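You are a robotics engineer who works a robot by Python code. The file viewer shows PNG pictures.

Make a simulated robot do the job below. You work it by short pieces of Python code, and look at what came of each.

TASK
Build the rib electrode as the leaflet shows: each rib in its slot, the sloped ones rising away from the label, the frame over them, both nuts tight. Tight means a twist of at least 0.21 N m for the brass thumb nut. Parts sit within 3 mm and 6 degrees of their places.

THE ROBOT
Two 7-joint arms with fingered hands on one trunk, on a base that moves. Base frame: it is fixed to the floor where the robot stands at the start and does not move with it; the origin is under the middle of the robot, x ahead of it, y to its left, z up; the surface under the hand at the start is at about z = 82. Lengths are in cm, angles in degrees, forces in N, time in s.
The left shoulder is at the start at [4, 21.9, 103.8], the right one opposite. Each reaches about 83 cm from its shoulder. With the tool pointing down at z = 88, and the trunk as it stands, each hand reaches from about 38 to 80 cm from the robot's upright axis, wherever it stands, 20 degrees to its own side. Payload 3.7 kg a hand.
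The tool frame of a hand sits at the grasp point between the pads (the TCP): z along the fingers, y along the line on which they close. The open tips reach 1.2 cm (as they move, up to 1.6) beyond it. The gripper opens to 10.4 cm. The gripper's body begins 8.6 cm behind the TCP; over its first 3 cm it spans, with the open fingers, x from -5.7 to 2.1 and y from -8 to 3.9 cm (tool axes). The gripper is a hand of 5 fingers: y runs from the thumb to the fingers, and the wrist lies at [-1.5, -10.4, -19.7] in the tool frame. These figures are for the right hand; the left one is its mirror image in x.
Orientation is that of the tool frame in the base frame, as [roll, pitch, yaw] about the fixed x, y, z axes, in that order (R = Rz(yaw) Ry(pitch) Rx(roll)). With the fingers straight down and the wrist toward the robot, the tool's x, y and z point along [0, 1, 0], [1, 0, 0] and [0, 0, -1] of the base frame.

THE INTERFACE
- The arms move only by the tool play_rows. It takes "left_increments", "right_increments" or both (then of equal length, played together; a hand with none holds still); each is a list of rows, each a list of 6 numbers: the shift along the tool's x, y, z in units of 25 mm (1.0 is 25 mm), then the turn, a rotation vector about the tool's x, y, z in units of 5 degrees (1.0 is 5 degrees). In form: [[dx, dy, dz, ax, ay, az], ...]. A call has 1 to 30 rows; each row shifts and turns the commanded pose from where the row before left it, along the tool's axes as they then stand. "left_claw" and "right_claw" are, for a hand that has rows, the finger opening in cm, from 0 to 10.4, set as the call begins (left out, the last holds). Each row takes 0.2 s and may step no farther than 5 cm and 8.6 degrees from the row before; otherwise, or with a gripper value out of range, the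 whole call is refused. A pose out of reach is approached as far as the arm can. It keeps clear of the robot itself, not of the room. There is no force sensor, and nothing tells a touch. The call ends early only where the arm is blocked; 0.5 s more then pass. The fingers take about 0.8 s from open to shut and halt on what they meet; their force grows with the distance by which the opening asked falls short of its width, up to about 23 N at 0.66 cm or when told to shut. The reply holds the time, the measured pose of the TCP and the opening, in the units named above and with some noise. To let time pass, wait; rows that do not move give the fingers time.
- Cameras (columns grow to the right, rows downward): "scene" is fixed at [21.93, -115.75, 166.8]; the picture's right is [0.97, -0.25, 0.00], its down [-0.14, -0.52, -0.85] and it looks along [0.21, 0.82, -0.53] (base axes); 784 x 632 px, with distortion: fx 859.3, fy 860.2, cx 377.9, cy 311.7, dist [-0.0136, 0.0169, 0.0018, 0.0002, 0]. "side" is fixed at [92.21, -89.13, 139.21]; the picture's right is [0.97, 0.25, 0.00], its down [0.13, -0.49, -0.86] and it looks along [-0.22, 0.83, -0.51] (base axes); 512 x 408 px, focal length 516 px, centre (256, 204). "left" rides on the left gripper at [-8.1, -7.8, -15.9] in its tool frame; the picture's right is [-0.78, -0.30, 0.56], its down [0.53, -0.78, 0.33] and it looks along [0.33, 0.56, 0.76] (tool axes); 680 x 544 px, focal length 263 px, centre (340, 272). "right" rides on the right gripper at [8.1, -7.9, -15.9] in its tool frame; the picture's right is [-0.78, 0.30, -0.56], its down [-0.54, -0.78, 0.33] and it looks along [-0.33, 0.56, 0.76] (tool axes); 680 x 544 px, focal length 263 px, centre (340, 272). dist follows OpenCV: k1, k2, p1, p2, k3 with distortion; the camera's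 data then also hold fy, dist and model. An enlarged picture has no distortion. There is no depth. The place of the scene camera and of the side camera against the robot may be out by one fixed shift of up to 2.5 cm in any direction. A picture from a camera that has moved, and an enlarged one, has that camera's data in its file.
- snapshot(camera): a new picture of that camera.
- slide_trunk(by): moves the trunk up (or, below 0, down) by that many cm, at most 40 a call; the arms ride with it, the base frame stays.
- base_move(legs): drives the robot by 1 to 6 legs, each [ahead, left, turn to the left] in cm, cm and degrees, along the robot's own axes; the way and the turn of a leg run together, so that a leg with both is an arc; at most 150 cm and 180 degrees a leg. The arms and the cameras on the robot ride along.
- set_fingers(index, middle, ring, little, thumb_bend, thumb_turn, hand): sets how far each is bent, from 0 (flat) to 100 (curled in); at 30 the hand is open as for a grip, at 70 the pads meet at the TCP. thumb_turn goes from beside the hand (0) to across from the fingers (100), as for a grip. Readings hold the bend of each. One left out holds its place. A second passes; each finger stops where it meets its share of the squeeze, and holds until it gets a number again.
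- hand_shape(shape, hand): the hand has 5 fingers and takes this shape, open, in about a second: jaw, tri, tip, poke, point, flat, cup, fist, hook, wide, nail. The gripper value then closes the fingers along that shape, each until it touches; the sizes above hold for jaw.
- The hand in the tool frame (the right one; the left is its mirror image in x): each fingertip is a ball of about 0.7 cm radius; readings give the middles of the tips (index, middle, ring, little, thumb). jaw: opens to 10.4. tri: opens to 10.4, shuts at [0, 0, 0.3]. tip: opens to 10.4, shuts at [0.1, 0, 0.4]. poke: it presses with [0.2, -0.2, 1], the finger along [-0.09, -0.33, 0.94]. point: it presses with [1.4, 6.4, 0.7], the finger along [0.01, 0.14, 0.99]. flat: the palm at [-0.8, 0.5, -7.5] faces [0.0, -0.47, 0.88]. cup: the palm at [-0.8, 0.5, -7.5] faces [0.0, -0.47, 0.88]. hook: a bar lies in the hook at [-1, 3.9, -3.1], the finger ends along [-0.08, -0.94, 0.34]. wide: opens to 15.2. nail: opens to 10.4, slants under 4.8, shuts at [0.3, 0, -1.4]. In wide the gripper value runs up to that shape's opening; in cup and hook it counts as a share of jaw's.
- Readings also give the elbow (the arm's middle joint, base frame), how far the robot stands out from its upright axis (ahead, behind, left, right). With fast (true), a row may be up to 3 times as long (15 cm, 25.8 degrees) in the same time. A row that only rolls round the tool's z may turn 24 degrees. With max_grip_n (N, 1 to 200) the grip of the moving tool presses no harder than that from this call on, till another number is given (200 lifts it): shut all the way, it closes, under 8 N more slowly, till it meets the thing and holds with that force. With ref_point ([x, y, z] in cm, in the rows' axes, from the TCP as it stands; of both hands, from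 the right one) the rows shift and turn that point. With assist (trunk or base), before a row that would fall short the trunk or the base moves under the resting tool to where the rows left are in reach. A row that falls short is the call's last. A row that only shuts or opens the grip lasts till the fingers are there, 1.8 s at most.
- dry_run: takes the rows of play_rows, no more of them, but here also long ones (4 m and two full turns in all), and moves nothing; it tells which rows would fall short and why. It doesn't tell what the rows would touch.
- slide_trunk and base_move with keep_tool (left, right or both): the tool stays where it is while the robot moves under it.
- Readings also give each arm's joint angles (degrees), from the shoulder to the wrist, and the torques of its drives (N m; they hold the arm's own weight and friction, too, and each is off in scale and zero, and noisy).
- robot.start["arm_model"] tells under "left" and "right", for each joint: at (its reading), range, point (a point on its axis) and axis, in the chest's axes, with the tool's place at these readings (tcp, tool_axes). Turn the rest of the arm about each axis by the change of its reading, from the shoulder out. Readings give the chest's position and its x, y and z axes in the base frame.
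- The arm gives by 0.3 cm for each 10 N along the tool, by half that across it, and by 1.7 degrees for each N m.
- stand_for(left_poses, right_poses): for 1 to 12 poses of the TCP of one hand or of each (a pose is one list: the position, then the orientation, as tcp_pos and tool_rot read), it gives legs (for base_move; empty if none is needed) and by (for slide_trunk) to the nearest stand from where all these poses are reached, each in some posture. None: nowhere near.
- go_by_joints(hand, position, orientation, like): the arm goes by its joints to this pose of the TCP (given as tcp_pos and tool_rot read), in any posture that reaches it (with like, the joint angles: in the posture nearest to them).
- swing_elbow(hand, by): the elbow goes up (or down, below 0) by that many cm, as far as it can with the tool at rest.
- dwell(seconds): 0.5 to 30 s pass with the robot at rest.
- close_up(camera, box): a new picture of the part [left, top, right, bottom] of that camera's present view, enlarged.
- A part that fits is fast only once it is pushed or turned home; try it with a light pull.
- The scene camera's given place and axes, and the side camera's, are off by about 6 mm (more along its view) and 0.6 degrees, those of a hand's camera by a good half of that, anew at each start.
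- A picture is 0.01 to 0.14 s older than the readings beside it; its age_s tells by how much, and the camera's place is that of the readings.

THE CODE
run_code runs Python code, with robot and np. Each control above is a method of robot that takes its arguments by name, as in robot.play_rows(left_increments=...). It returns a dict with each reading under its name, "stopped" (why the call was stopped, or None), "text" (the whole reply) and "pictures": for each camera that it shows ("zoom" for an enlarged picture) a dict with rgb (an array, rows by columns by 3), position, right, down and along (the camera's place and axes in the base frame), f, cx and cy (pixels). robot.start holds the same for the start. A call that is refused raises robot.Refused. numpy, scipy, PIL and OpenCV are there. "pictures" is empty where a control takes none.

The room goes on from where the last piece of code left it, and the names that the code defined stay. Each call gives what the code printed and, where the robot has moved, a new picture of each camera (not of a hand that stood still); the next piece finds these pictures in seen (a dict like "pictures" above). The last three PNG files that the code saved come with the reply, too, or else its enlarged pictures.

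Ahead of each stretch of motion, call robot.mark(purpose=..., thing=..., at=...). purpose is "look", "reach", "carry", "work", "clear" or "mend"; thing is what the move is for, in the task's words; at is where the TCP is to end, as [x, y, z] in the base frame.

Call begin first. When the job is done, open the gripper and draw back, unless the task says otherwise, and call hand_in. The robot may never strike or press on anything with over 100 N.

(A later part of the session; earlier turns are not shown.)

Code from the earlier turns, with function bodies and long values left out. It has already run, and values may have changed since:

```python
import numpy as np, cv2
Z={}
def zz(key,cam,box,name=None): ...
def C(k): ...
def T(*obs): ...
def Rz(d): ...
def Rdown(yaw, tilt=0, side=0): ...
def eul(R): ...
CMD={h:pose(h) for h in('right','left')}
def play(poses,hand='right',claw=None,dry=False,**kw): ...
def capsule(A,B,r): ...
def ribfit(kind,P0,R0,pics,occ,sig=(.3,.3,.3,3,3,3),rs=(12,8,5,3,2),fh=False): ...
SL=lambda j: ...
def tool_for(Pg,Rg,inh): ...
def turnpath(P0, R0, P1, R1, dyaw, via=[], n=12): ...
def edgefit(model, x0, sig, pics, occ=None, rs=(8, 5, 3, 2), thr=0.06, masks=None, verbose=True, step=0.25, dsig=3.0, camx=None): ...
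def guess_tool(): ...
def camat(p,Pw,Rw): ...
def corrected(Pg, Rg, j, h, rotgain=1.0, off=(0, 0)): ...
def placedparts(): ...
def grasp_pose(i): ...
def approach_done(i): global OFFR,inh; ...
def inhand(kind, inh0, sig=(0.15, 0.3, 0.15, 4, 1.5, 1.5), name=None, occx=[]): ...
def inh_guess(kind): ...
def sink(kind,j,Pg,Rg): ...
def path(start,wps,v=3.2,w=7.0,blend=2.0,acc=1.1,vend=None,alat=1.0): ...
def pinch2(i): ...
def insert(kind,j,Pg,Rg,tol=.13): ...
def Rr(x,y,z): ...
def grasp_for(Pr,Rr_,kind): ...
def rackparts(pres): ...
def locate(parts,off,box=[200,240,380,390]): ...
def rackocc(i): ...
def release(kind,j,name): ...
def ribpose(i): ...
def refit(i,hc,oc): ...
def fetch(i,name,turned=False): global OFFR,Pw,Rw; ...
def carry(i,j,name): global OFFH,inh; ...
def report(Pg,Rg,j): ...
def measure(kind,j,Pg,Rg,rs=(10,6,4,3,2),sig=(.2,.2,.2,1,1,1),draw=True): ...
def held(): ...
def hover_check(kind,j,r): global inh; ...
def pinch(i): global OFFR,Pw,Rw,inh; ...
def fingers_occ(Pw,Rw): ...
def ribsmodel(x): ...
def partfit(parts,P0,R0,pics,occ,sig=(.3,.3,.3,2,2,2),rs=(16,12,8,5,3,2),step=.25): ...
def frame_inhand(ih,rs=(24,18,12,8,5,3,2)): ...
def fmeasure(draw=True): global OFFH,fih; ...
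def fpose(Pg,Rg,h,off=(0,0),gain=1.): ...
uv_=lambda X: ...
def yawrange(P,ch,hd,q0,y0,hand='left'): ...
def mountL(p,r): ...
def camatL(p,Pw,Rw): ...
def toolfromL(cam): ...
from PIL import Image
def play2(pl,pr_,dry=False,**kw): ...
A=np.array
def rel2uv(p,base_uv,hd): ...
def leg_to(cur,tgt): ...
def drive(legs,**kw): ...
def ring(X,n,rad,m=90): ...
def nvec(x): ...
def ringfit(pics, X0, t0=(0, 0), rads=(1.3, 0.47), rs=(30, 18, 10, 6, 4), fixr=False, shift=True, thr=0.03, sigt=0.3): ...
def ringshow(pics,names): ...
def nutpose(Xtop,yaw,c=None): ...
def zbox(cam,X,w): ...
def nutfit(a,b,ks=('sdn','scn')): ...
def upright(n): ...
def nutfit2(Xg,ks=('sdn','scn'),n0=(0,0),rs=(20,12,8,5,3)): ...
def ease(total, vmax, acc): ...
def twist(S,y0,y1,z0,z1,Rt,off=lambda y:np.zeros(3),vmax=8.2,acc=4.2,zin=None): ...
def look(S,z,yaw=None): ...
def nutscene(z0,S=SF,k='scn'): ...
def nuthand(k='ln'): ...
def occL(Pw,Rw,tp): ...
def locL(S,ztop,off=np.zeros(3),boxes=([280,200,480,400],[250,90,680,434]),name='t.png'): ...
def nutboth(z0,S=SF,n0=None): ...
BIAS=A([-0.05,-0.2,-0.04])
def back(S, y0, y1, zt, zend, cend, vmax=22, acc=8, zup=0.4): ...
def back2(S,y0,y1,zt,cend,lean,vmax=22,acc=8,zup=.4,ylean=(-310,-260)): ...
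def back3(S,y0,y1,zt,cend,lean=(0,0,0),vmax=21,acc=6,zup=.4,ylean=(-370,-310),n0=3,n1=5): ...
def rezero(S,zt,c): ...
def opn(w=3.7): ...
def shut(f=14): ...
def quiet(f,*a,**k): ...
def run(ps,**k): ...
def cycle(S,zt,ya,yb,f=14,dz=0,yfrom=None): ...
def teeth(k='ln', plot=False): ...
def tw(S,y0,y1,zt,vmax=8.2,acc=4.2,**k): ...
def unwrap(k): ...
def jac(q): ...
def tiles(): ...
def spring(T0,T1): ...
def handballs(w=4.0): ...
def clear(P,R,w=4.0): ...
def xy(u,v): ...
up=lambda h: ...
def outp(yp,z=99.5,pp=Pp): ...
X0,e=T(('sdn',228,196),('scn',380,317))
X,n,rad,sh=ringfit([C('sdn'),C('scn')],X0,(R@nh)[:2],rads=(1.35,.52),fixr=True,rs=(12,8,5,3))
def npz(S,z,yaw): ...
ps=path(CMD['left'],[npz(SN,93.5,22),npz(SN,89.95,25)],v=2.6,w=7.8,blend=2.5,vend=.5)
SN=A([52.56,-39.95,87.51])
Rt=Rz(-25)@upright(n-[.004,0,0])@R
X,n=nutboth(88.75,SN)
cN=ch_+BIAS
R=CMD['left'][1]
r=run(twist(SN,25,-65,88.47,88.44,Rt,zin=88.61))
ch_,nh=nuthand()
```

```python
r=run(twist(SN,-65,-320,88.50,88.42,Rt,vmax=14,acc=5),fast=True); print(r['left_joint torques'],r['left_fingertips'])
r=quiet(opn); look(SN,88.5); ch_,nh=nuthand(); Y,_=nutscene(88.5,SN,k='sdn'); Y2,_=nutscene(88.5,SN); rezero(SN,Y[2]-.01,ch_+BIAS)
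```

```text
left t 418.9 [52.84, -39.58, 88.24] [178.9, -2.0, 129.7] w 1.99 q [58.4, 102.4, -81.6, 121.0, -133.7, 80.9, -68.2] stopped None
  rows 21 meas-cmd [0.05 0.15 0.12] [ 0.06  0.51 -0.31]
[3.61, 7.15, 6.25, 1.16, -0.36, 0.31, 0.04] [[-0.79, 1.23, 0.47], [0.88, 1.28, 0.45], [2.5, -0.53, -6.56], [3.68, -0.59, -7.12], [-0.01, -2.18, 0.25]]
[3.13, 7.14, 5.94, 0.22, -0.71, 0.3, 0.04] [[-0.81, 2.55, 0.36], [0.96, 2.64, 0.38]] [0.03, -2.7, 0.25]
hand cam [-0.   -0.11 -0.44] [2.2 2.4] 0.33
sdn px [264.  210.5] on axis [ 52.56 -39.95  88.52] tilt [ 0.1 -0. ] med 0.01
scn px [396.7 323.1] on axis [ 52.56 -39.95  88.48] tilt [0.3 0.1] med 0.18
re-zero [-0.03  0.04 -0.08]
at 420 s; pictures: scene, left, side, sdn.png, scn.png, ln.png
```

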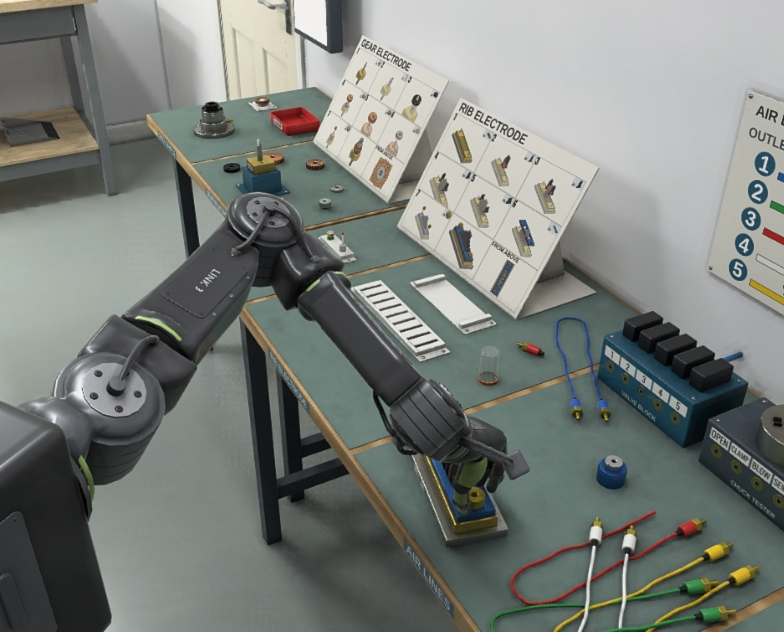

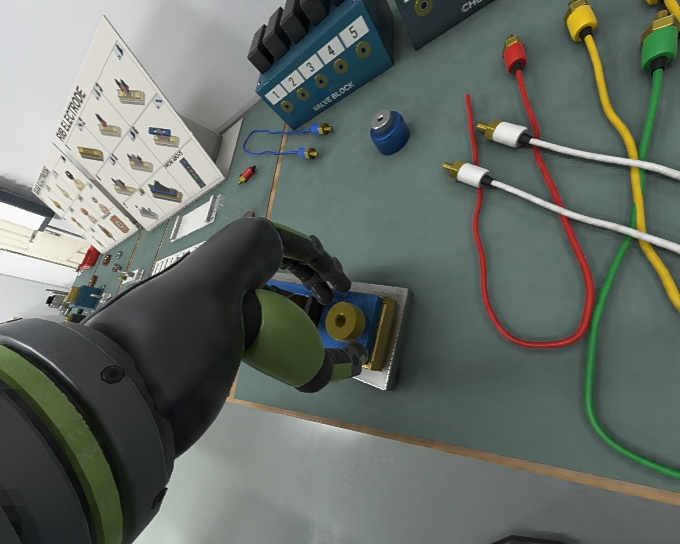

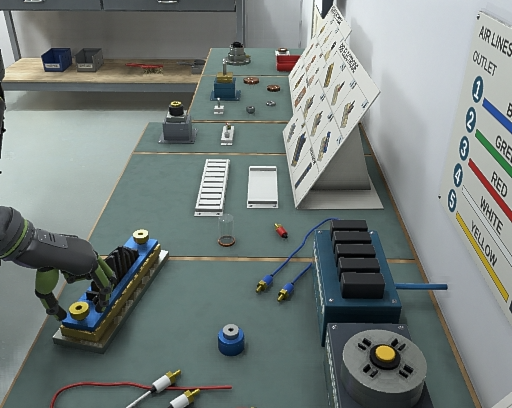

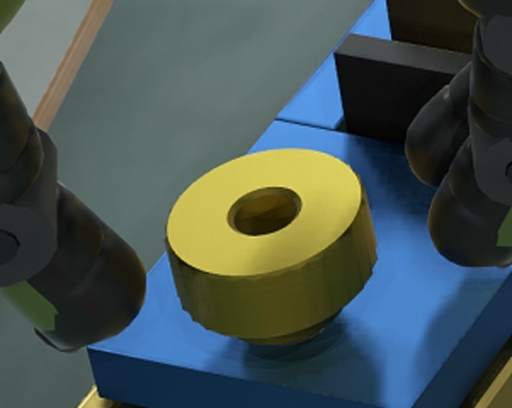

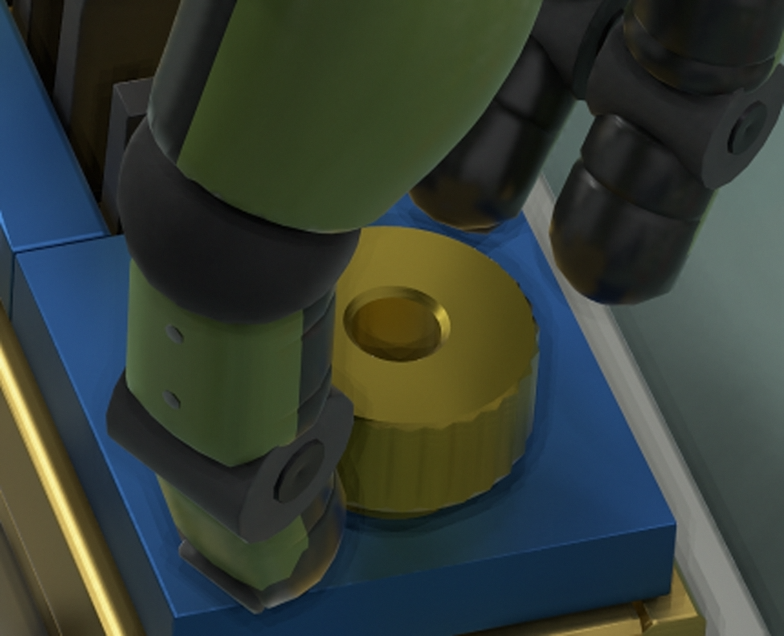

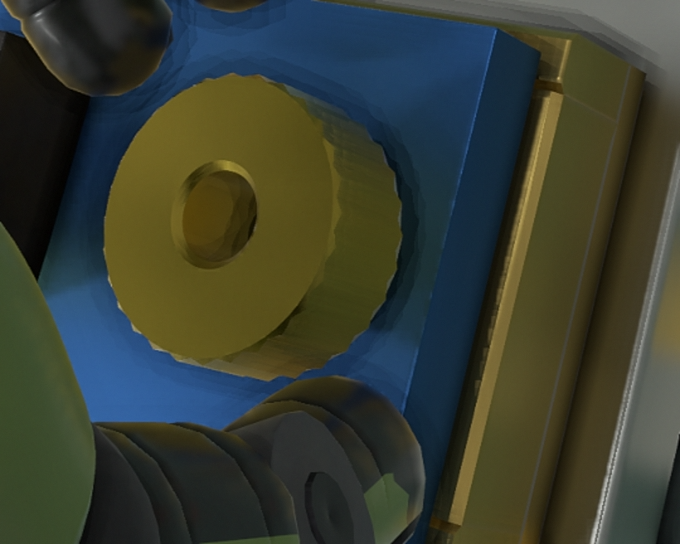

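```python
cN=A([-.03,-.18,-.22])
zt=cycle(SN,88.50,65,-320); nutscene(zt,SN)
```

```text
hand cam [-0.    0.1  -0.13] [0.6 0.7] 0.27
left t 433.2 [52.72, -39.72, 88.38] [-179.9, -0.3, 129.6] w 2.03 q [53.9, 104.3, -76.8, 121.5, -131.4, 78.0, -67.8] stopped None
  rows 28 meas-cmd [0.04 0.09 0.25] [ 0.17  0.27 -0.4 ]
[[-0.92, 1.7, 0.41], [0.84, 1.74, 0.52], [2.53, -0.68, -5.81], [3.67, -0.84, -6.47], [-0.01, -2.02, 0.29]] 
 [[-0.92, 1.5, 0.41], [0.81, 1.62, 0.42], [2.54, -0.52, -6.46], [3.67, -0.65, -6.98], [-0.03, -1.94, 0.19]] [1.59, 8.6, 5.06, -0.15, -0.53, 0.56, -0.09]
[3.37, 8.05, 5.9, 0.32, -0.66, 0.26, 0.03] [[-0.96, 2.59, 0.41], [0.91, 2.64, 0.36]] [0.01, -2.64, 0.31]
hand cam [-0.03  0.05 -0.3 ] [0.7 0.8] 0.38
sdn px [265.6 217.5] on axis [ 52.56 -39.95  88.39] tilt [ 0.1 -0. ] med 0.01
re-zero [-0.06  0.02 -0.1 ]
scn px [395.9 333.1] on axis [ 52.56 -39.95  88.35] tilt [-0.2  0.3] med 0.18
at 434 s; pictures: scene, side, sdn.png, scn.png, ln.png
```

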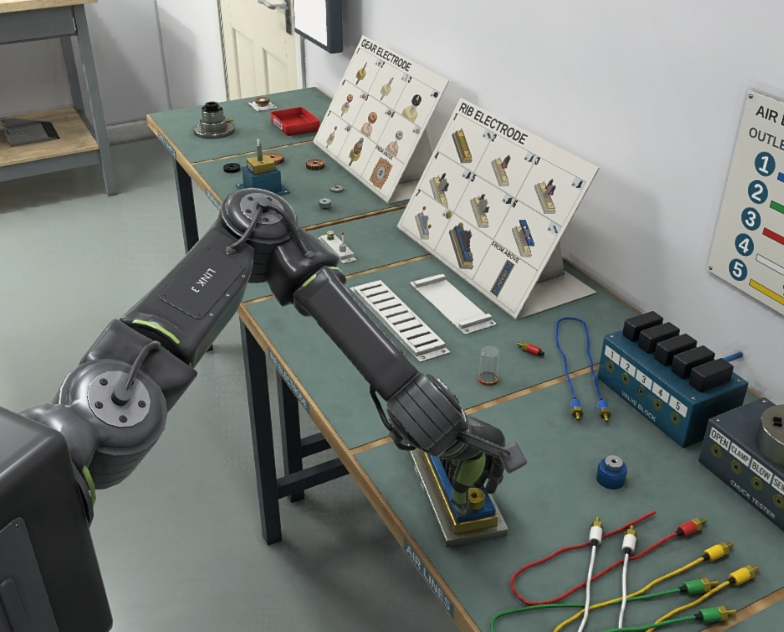

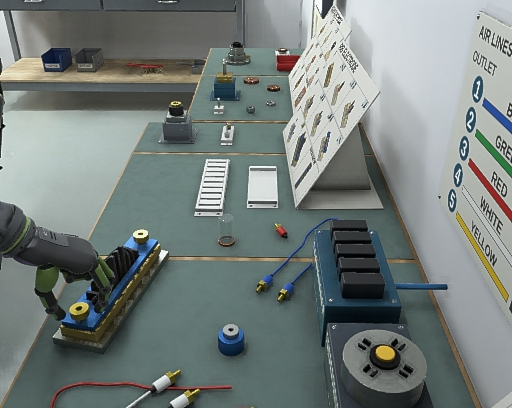

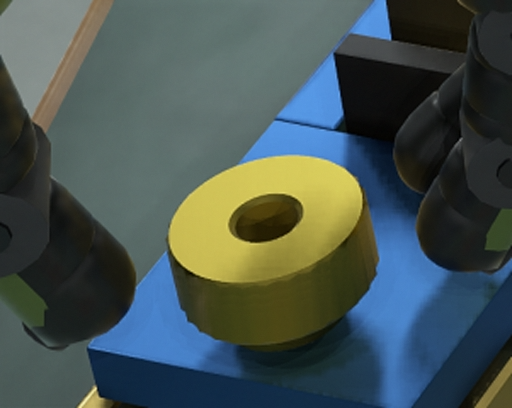

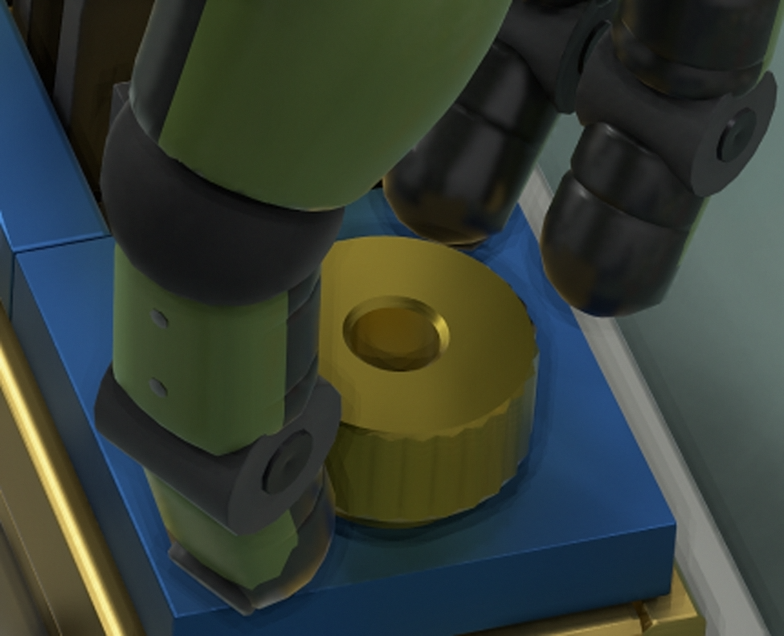

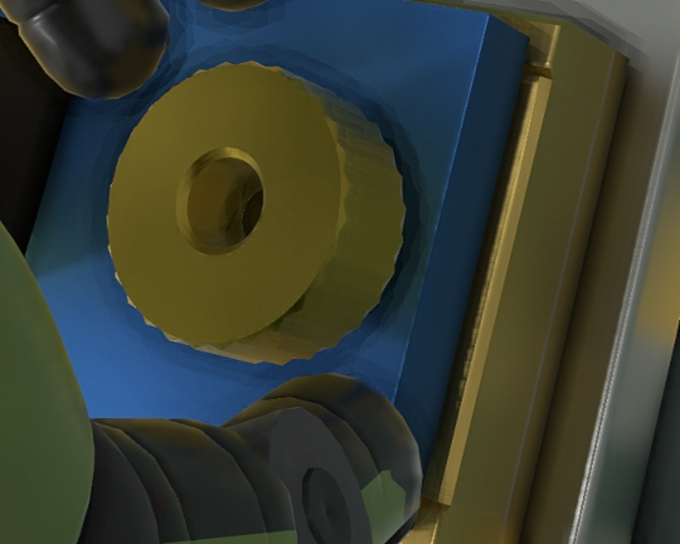

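```python
zt=cycle(SN,zt,65,-320); nutscene(zt,SN)
```

```text
hand cam [ 0.14  0.12 -0.02] [0.5 0.1] 0.22
left t 447.9 [52.68, -39.84, 88.2] [-180.0, -0.2, 129.4] w 2.02 q [62.3, 104.5, -82.5, 122.0, -131.7, 80.0, -70.0] stopped None
  rows 28 meas-cmd [ 0.   -0.03  0.21] [ 0.15  0.13 -0.6 ]
[[-0.79, 1.69, 0.39], [0.7, 1.81, 0.42], [2.52, -0.71, -5.57], [3.66, -0.81, -6.17], [-0.03, -1.97, 0.34]] 
 [[-0.87, 1.47, 0.34], [0.88, 1.72, 0.49], [2.42, -0.41, -6.54], [3.7, -0.55, -6.95], [-0.02, -1.98, 0.31]] [1.5, 6.78, 5.09, -0.06, -0.62, 0.49, -0.04]
[2.71, 6.0, 5.99, 0.09, -0.69, 0.2, 0.03] [[-0.94, 2.41, 0.32], [0.9, 2.51, 0.4]] [0.01, -2.67, 0.3]
hand cam [ 0.03  0.04 -0.36] [0.4 0.9] 0.32
sdn px [267.2 224.4] on axis [ 52.56 -39.95  88.25] tilt [ 0.1 -0.1] med 0.01
re-zero [-0.01 -0.02 -0.16]
scn px [395.6 343.1] on axis [ 52.57 -39.95  88.22] tilt [ 0.6 -0.2] med 0.23
at 449 s; pictures: scene, side, sdn.png, scn.png, ln.png
```

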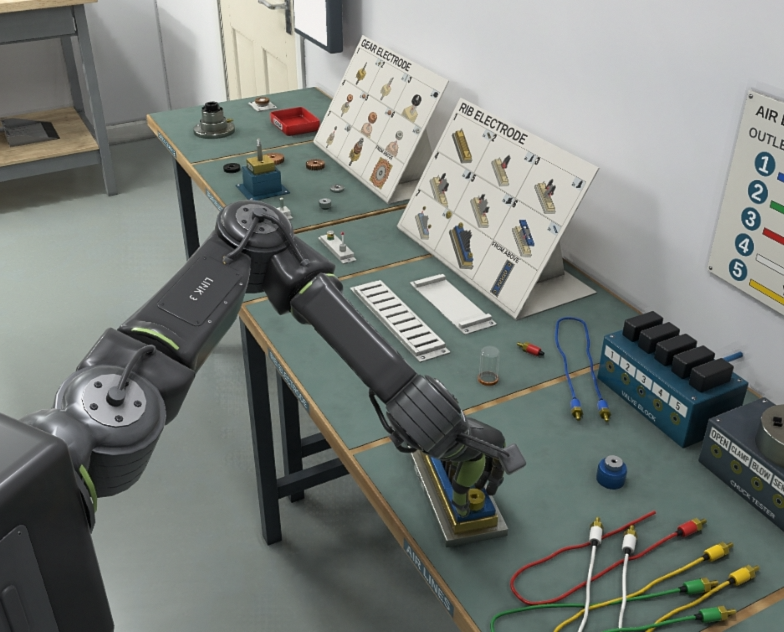

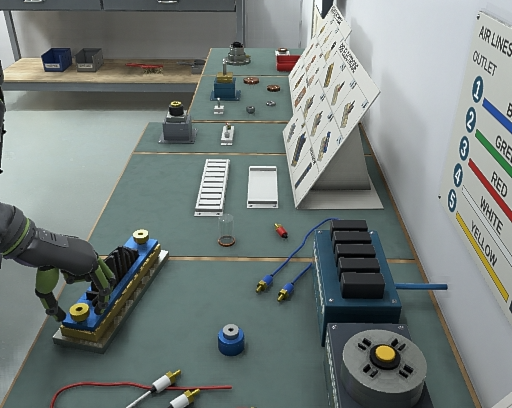

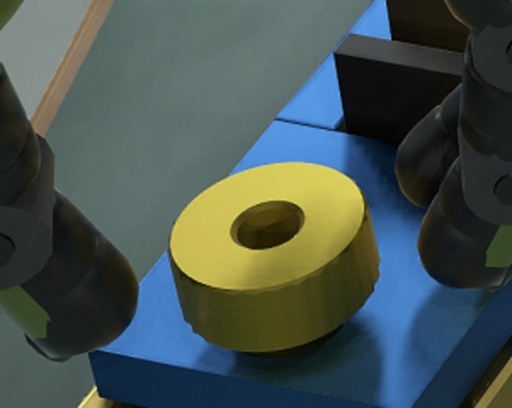

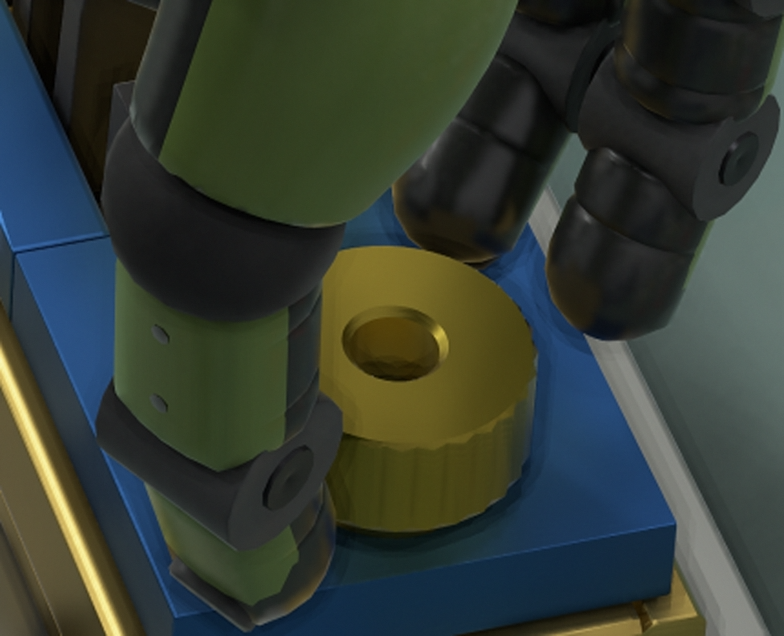

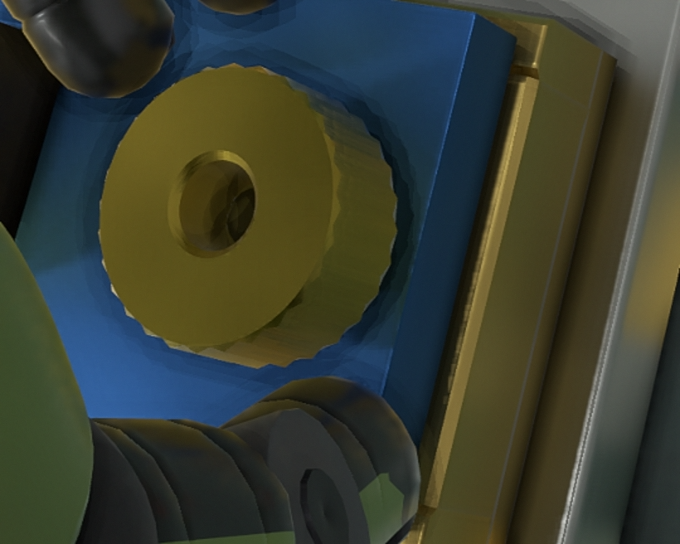

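```python
r=quiet(run,back3(SN,-320,65,zt,cN+[0,0,-.25],zup=.5,vmax=20.5,acc=7,n1=4),fast=True)
zz('ln','left',[312,292,402,364],'t.png'); c,_=nuthand(); rezero(SN,zt,c+BIAS)
cN=A([0,-.2,-.2]); Rt=Rdown(0)
r=quiet(play,[npz(SN,zt,65)],hand='left',claw=0,max_grip_n=200); r=quiet(shut,200)
print(r['left_fingertips'],r['left_joint torques'],r['left_tcp_pos']); r0=r; T0=tiles(); zz('g0','left',[312,292,402,364],'a.png'); nuthand('g0')
r=quiet(play,[npz(SN,zt-d,65) for d in (.25,.5,.65)],hand='left')
print(r['left_fingertips'],r['left_joint torques'],r['left_tcp_pos']); T1=tiles(); x=spring(T0,T1); zz('g1','left',[312,292,402,364],'b.png'); nuthand('g1')
J=jac(r['left_joint angles']); dt=A(r['left_joint torques'])-A(r0['left_joint torques'])
W=np.diag(1/A([.8,.8,.6,.5,.1,.1,.04])); Pri=np.diag(1/A([20,20,50,.3,.3,.1])**2)
cov=np.linalg.inv(J.T@W@W@J+Pri); w=cov@J.T@W@W@dt; print('F,M',w,'sd',np.sqrt(np.diag(cov)),'res',J@w-dt)
```

```text
hand cam [ 0.08  0.2  -0.27] [0.5 0.3] 0.23
re-zero [-0.02 -0.19  0.16]
[[-0.99, 1.25, 0.45], [0.77, 1.45, 0.29], [2.44, -0.67, -5.9], [3.63, -0.83, -6.5], [0.14, -1.99, 0.28]] [8.48, 9.17, 1.19, -2.21, -0.42, -0.71, 0.05] [52.67, -39.57, 88.16]
hand cam [ 0.11 -0.   -0.19] [0.3 0.2] 0.2
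[[-0.86, 1.22, 0.36], [0.93, 1.52, 0.32], [2.59, -0.6, -6.49], [3.71, -0.58, -6.99], [0.14, -1.99, 0.28]] [5.21, 6.5, 1.5, -0.33, 0.03, 0.06, -0.02] [52.72, -39.67, 88.04]
n 179 shift [ 0.05 -0.04 -0.07] turn [ 0.15 -0.28 -0.07] sd [0.   0.   0.   0.   0.01 0.  ] med 0.21
hand cam [ 0.17  0.03 -0.26] [-0.1  0.5] 0.14
F,M [ 0.14 -1.22 -9.32  0.2   0.02  0.01] sd [0.9  1.35 1.98 0.25 0.17 0.08] res [ 1.01 -0.14 -0.58 -0.12  0.01  0.02 -0.01]
at 459 s; pictures: scene, left, side, t.png, a.png, b.png
```

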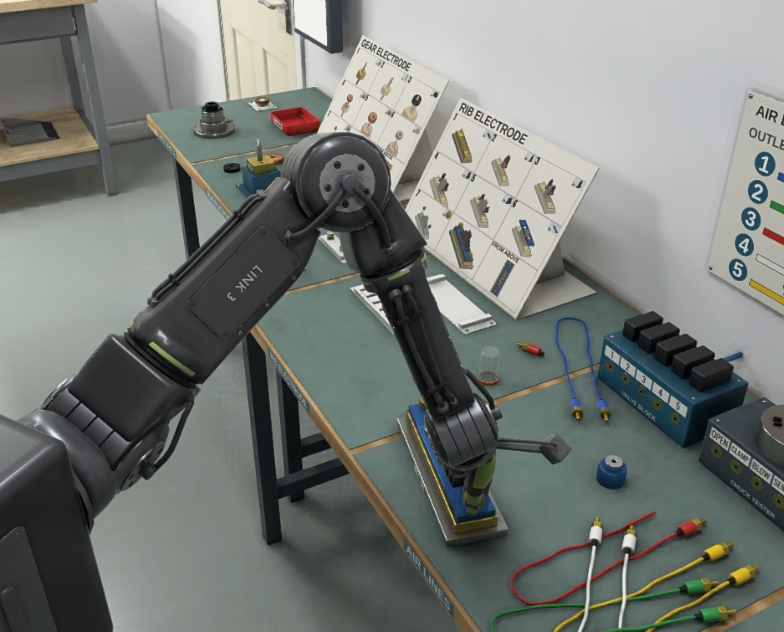

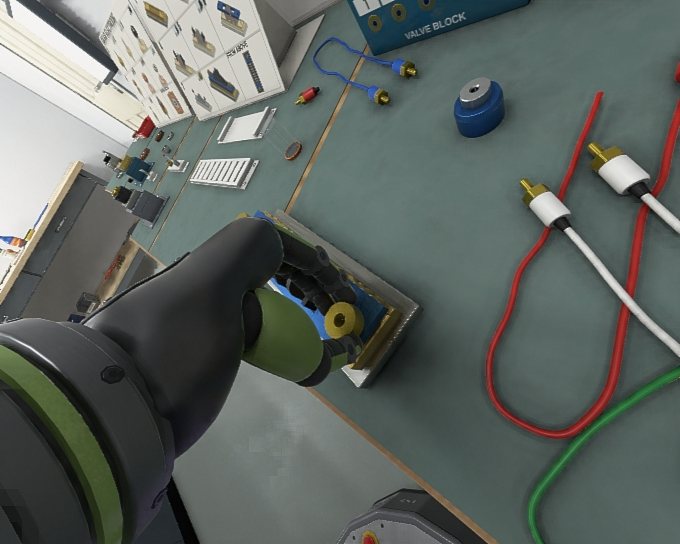

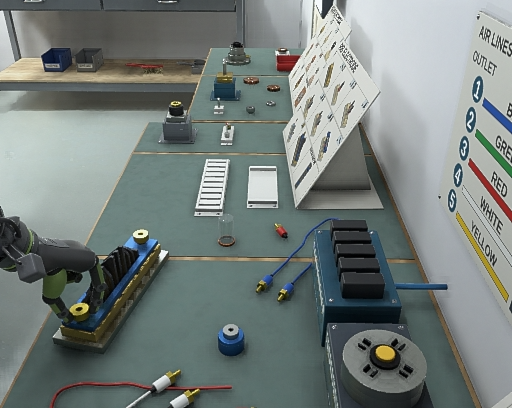

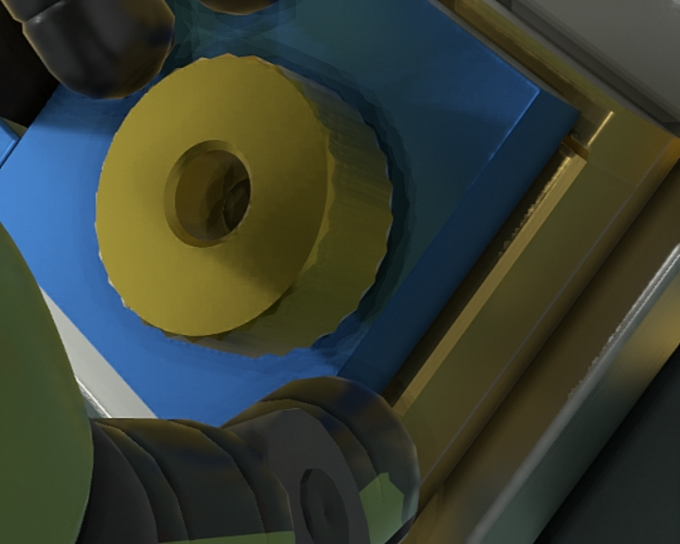

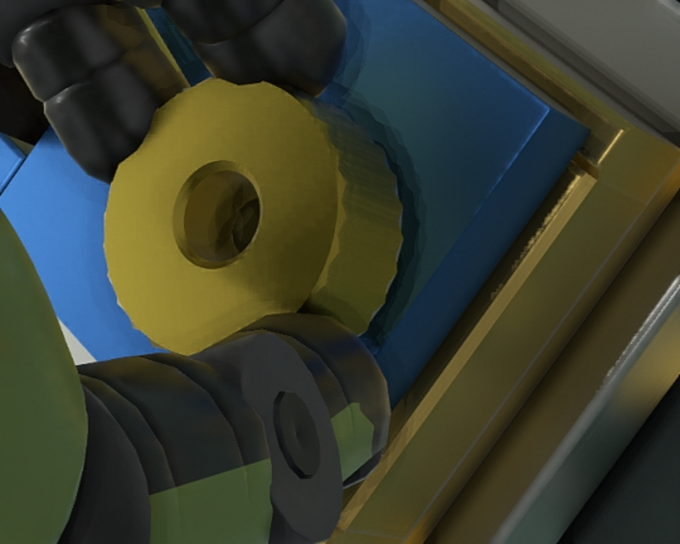

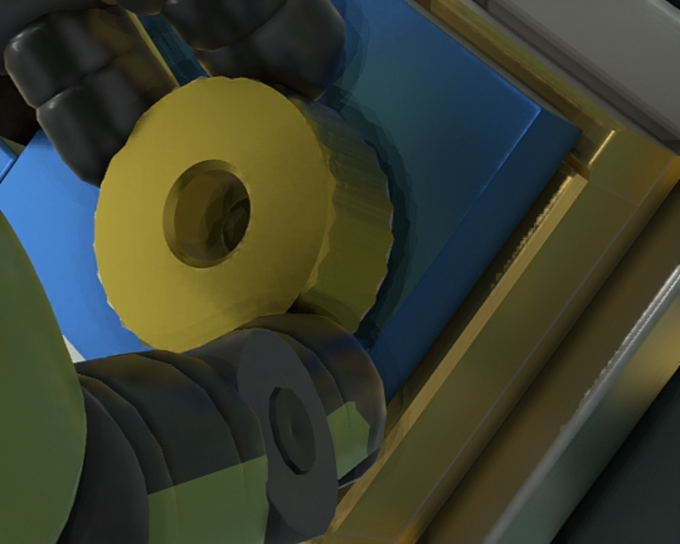

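```python
r=quiet(play,[npz(SN,zt-d,65) for d in (.9,1.15,1.35)],hand='left')
print(r['left_fingertips'],r['left_joint torques'],r['left_tcp_pos']); T2=tiles(); x=spring(T0,T2); zz('g2','left',[312,292,402,364],'b.png'); nuthand('g2')
J=jac(r['left_joint angles']); dt=A(r['left_joint torques'])-A(r0['left_joint torques'])
cov=np.linalg.inv(J.T@W@W@J+Pri); w=cov@J.T@W@W@dt; print('F,M',w,'sd',np.sqrt(np.diag(cov)),'res',J@w-dt); print(np.round(J,3)); print(A(r['left_joint angles'])-r0['left_joint angles'],A(r['chest position'])-r0['chest position'])
```

```text
[[-0.86, 1.22, 0.36], [1.01, 1.4, 0.32], [2.51, -0.54, -6.59], [3.65, -0.45, -7.1], [0.14, -1.99, 0.28]] [2.27, 3.96, 1.18, 0.8, 0.63, 0.84, -0.13] [52.74, -39.71, 87.67]
n 182 shift [ 0.07 -0.04 -0.29] turn [ 0.22 -0.32  0.14] sd [0.   0.   0.   0.   0.01 0.  ] med 0.58
hand cam [0.57 0.57 0.62] [10.7 -1.9] 0.59
F,M [  0.29  -1.92 -17.74   0.15   0.08   0.04] sd [0.9  1.32 1.92 0.25 0.17 0.08] res [ 1.87 -0.38 -1.    0.25 -0.02  0.03 -0.  ]
[[ 0.28 -0.    0.24  0.   -1.   -0.  ]
 [ 0.16  0.14  0.31  0.89  0.   -0.45]
 [ 0.41 -0.23  0.08 -0.3  -0.75 -0.59]
 [-0.22 -0.36 -0.15 -0.68  0.6  -0.42]
 [-0.1  -0.11 -0.05 -0.48  0.06  0.87]
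 [ 0.16 -0.13 -0.08 -0.68 -0.65 -0.33]
 [ 0.03  0.02  0.01  0.17 -0.58  0.8 ]]
[  4.4  -9.3   3.6  -0.8  -5.3 -10.3  -1.1] [-0.45 -0.15 -0.21]
at 460 s; pictures: scene, side, b.png
```

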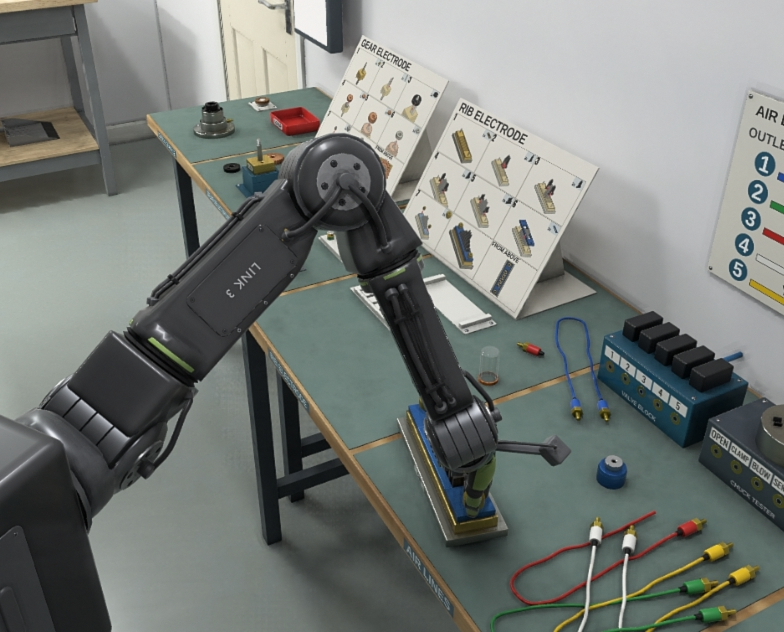

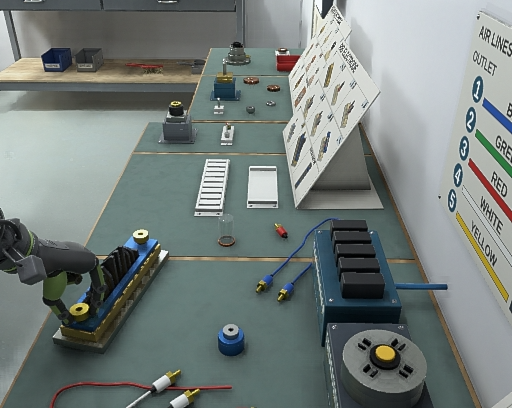

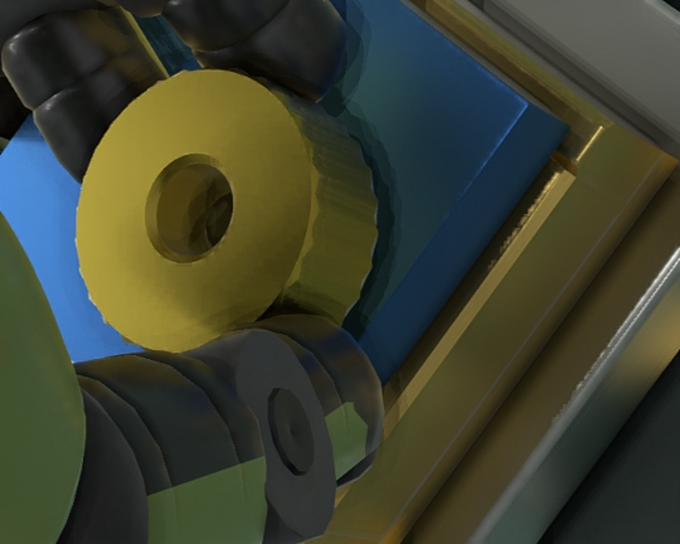

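```python
cN=A([0,-.2,-.47])
ps=twist(SN,65,-255,zt,zt-.11,Rt,vmax=15,acc=4,zin=zt-1.08)
r=run(ps,fast=True); look(SN,zt); c,_=nuthand(); Z['g0']=Z['ln']; nutscene(zt-.11,SN,k='sdn'); nutscene(zt-.11,SN)
```

```text
left t 465.2 [52.49, -39.55, 87.82] [179.8, -0.5, -164.9] w 1.6 q [66.1, 86.0, -79.8, 97.7, -106.7, 111.6, -22.2] stopped None
  rows 25 meas-cmd [-0.02  0.21  0.17] [0.06 0.53 0.1 ]
[6.67, 6.2, 6.54, 0.14, -0.98, 0.55, -0.02] [[-0.89, 1.37, 0.42], [0.77, 1.38, 0.34]] [-0.21, -1.97, 0.28]
hand cam [ 0.03  0.01 -0.34] [0.5 0.6] 0.23
sdn px [268.7 229.9] on axis [ 52.56 -39.95  88.14] tilt [-0.5 -0.4] med 0.28
scn px [394.3 349.9] on axis [ 52.56 -39.94  88.12] tilt [0.1 0.2] med 0.14
at 465 s; pictures: scene, left, side, sdn.png, scn.png, ln.png
```

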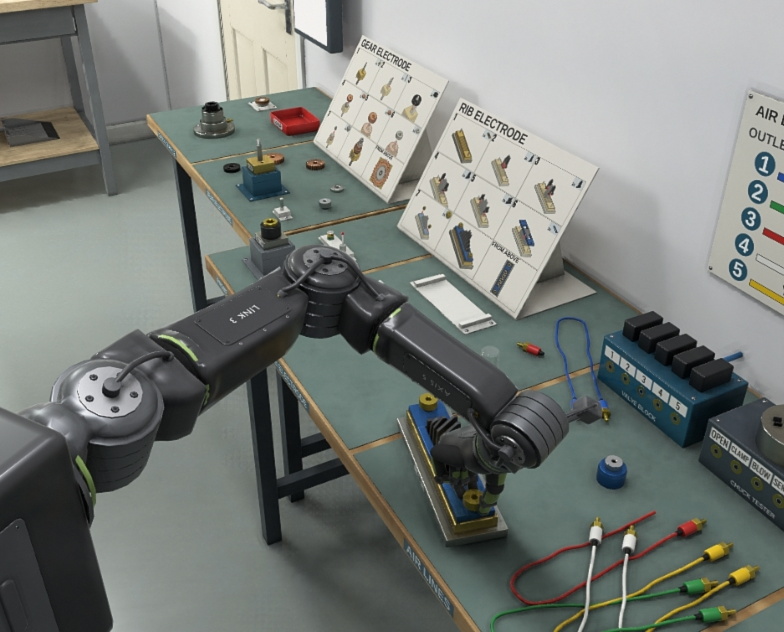

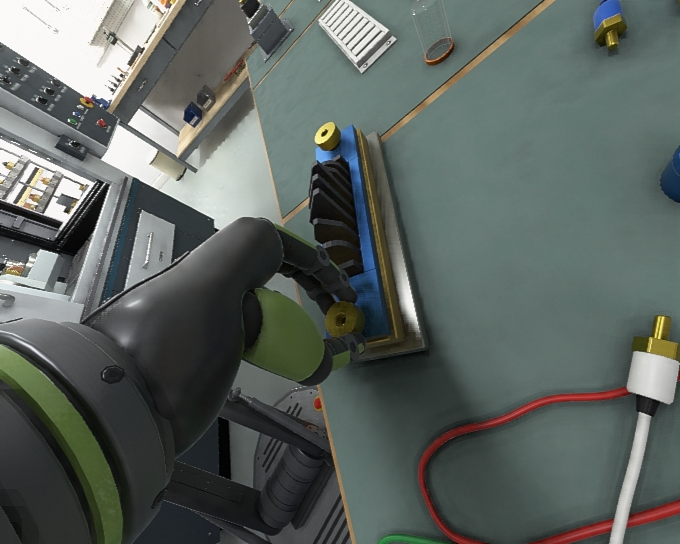

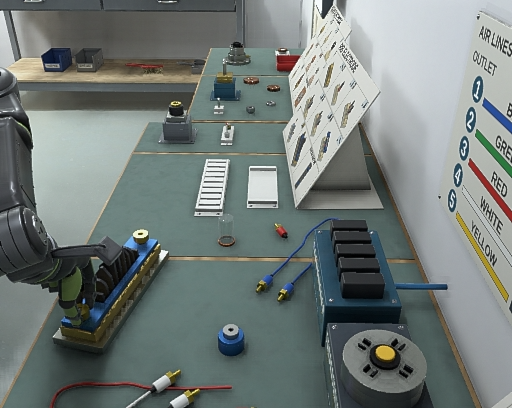

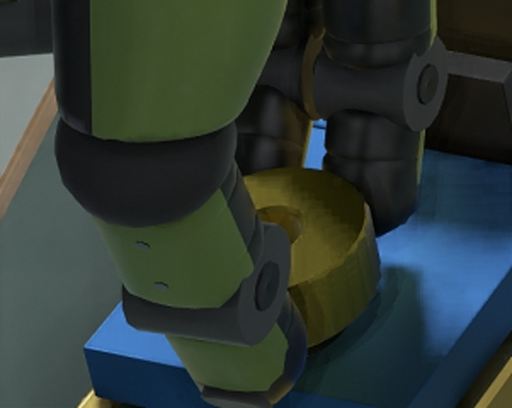

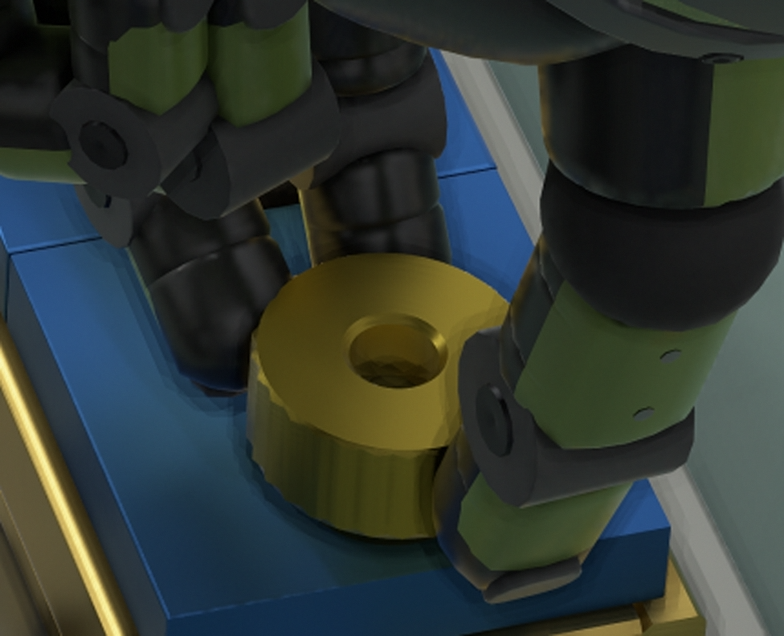

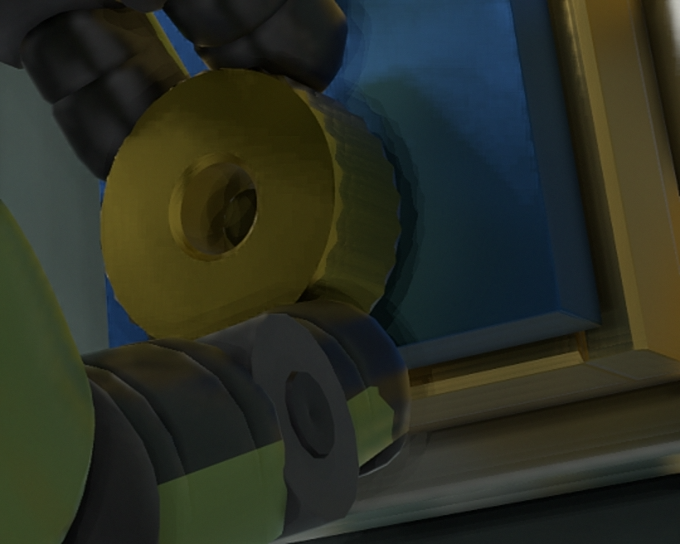

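```python
zt=88.12
r=run(twist(SN,-255,-300,zt,zt,Rt,vmax=7,acc=3.5)); look(SN,zt); c,_=nuthand(); Z['g1']=Z['ln']; nutscene(zt,SN,k='sdn'); nutscene(zt,SN)
Image.fromarray(np.vstack([unwrap(k) for k in ('g0','g1')])).save('b.png')
```

```text
left t 467.3 [52.78, -38.81, 88.0] [179.7, -0.4, 150.0] w 0.69 q [61.5, 98.0, -80.7, 116.4, -126.1, 92.9, -54.3] stopped None
  rows 8 meas-cmd [0.12 0.97 0.35] [ 0.46  0.2  -0.  ]
[5.98, 1.11, 7.77, 3.6, 0.17, -1.95, 0.08] [[-0.86, 0.93, 0.42], [0.81, 0.75, 0.24]] [1.13, 0.4, -0.66]
hand cam [0.23 0.23 0.09] [-0.4  3.7] 0.6
sdn px [268.5 229.8] on axis [ 52.56 -39.95  88.14] tilt [0.1 0.2] med 0.02
scn px [394.1 350.4] on axis [ 52.56 -39.94  88.11] tilt [0.3 0.2] med 0.06
at 467 s; pictures: scene, left, side, scn.png, ln.png, b.png
```

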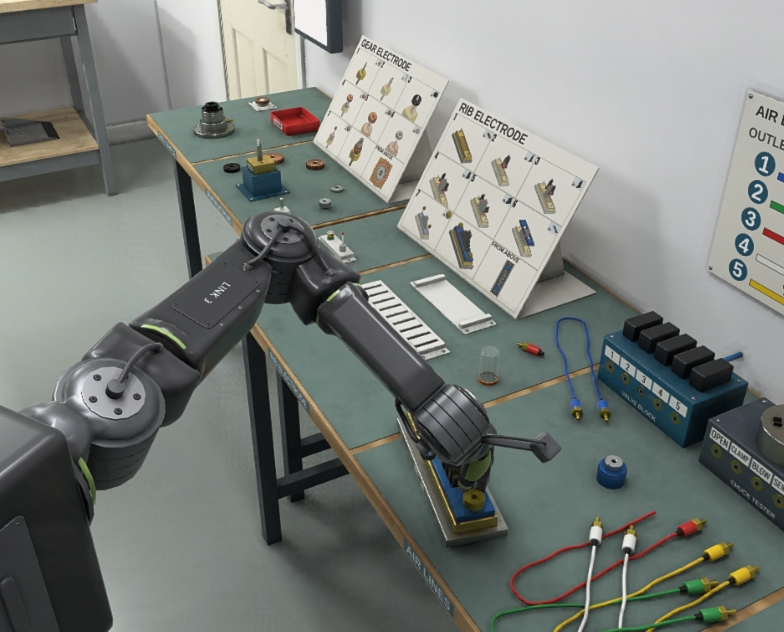

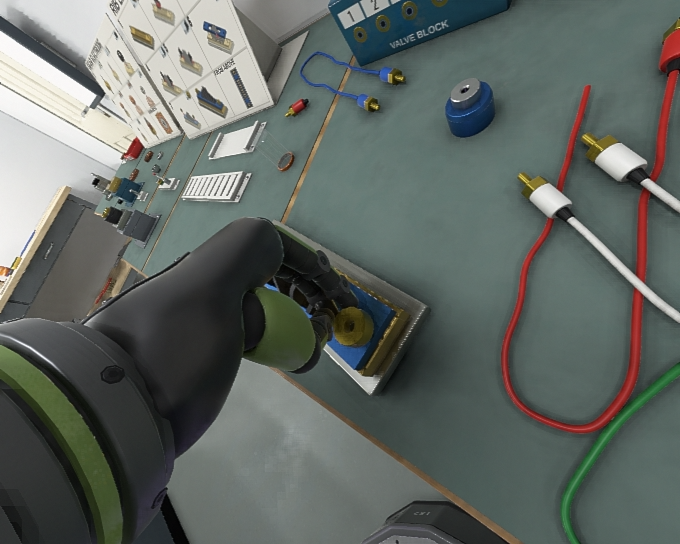

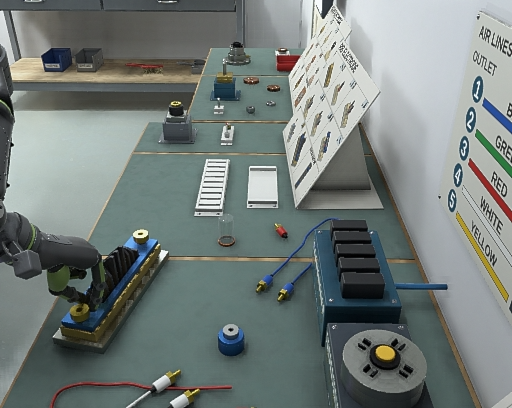

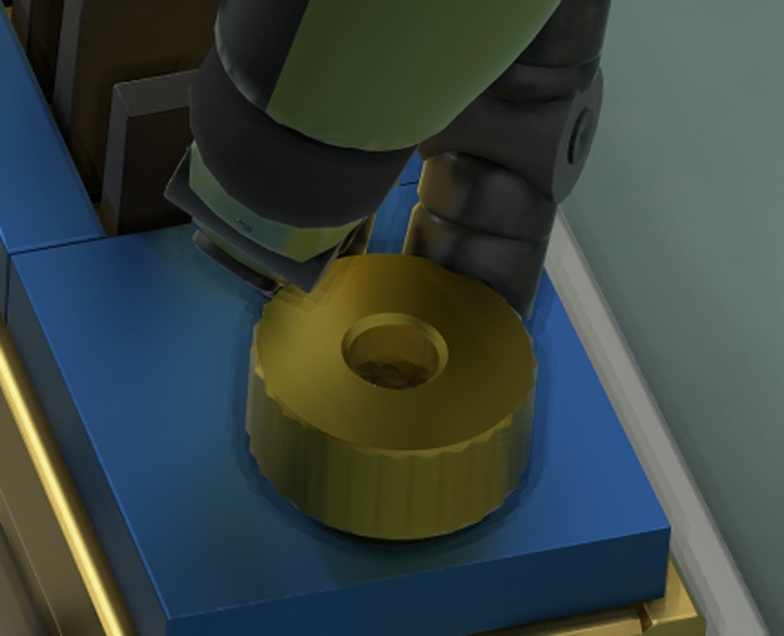

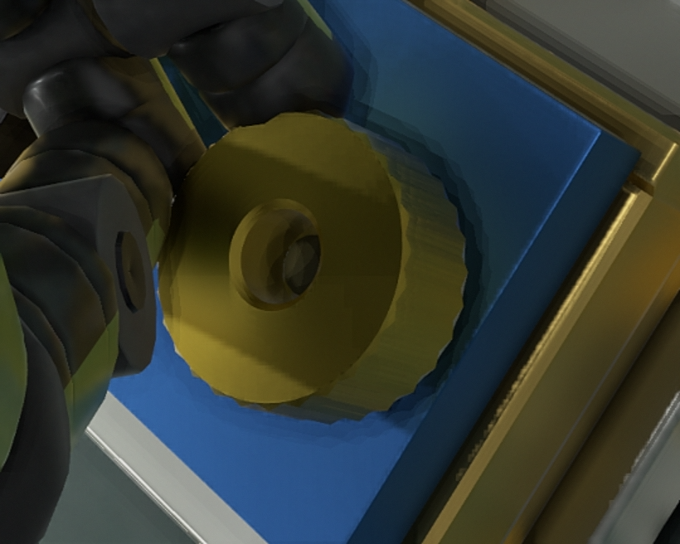

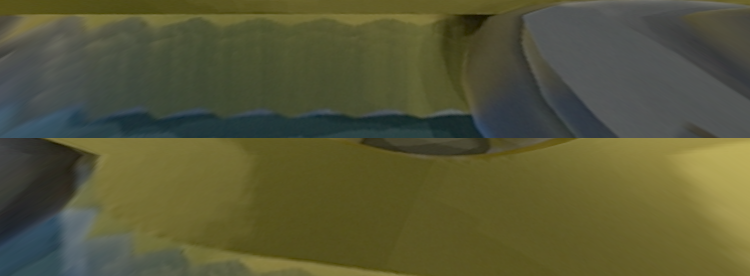

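```python
Pc,Rc=CMD['left']
r=quiet(play,[(Pc+[0,0,z],Rc) for z in (.6,1.1,1.3,1.3,1.1,.7,.3,0.05,0)],hand='left',claw=3.7)
print(r['left_fingertips'],r['left_joint torques'],r['left_joint angles'])
look(SN,zt); c,_=nuthand(); nutscene(zt,SN,k='sdn'); nutscene(zt,SN)
```

```text
[[-0.8, 2.63, 0.45], [0.87, 2.6, 0.4], [2.43, -0.7, -5.56], [3.74, -0.77, -6.22], [-0.11, -2.71, 0.31]] [3.28, 6.46, 5.61, 0.22, -0.59, 0.52, 0.04] [58.4, 97.4, -78.7, 116.1, -126.1, 91.6, -53.4]
[3.28, 6.46, 5.61, 0.22, -0.59, 0.52, 0.04] [[-0.8, 2.63, 0.45], [0.87, 2.6, 0.4]] [-0.11, -2.71, 0.31]
hand cam [-0.01 -0.14 -0.29] [0.5 0.4] 0.27
sdn px [268.3 229.7] on axis [ 52.56 -39.95  88.15] tilt [0.2 0. ] med 0.01
scn px [390.4 347.6] on axis [ 52.45 -40.12  88.34] tilt [-2.7 -7. ] med 0.5
at 469 s; pictures: scene, left, side, sdn.png, scn.png, ln.png
```

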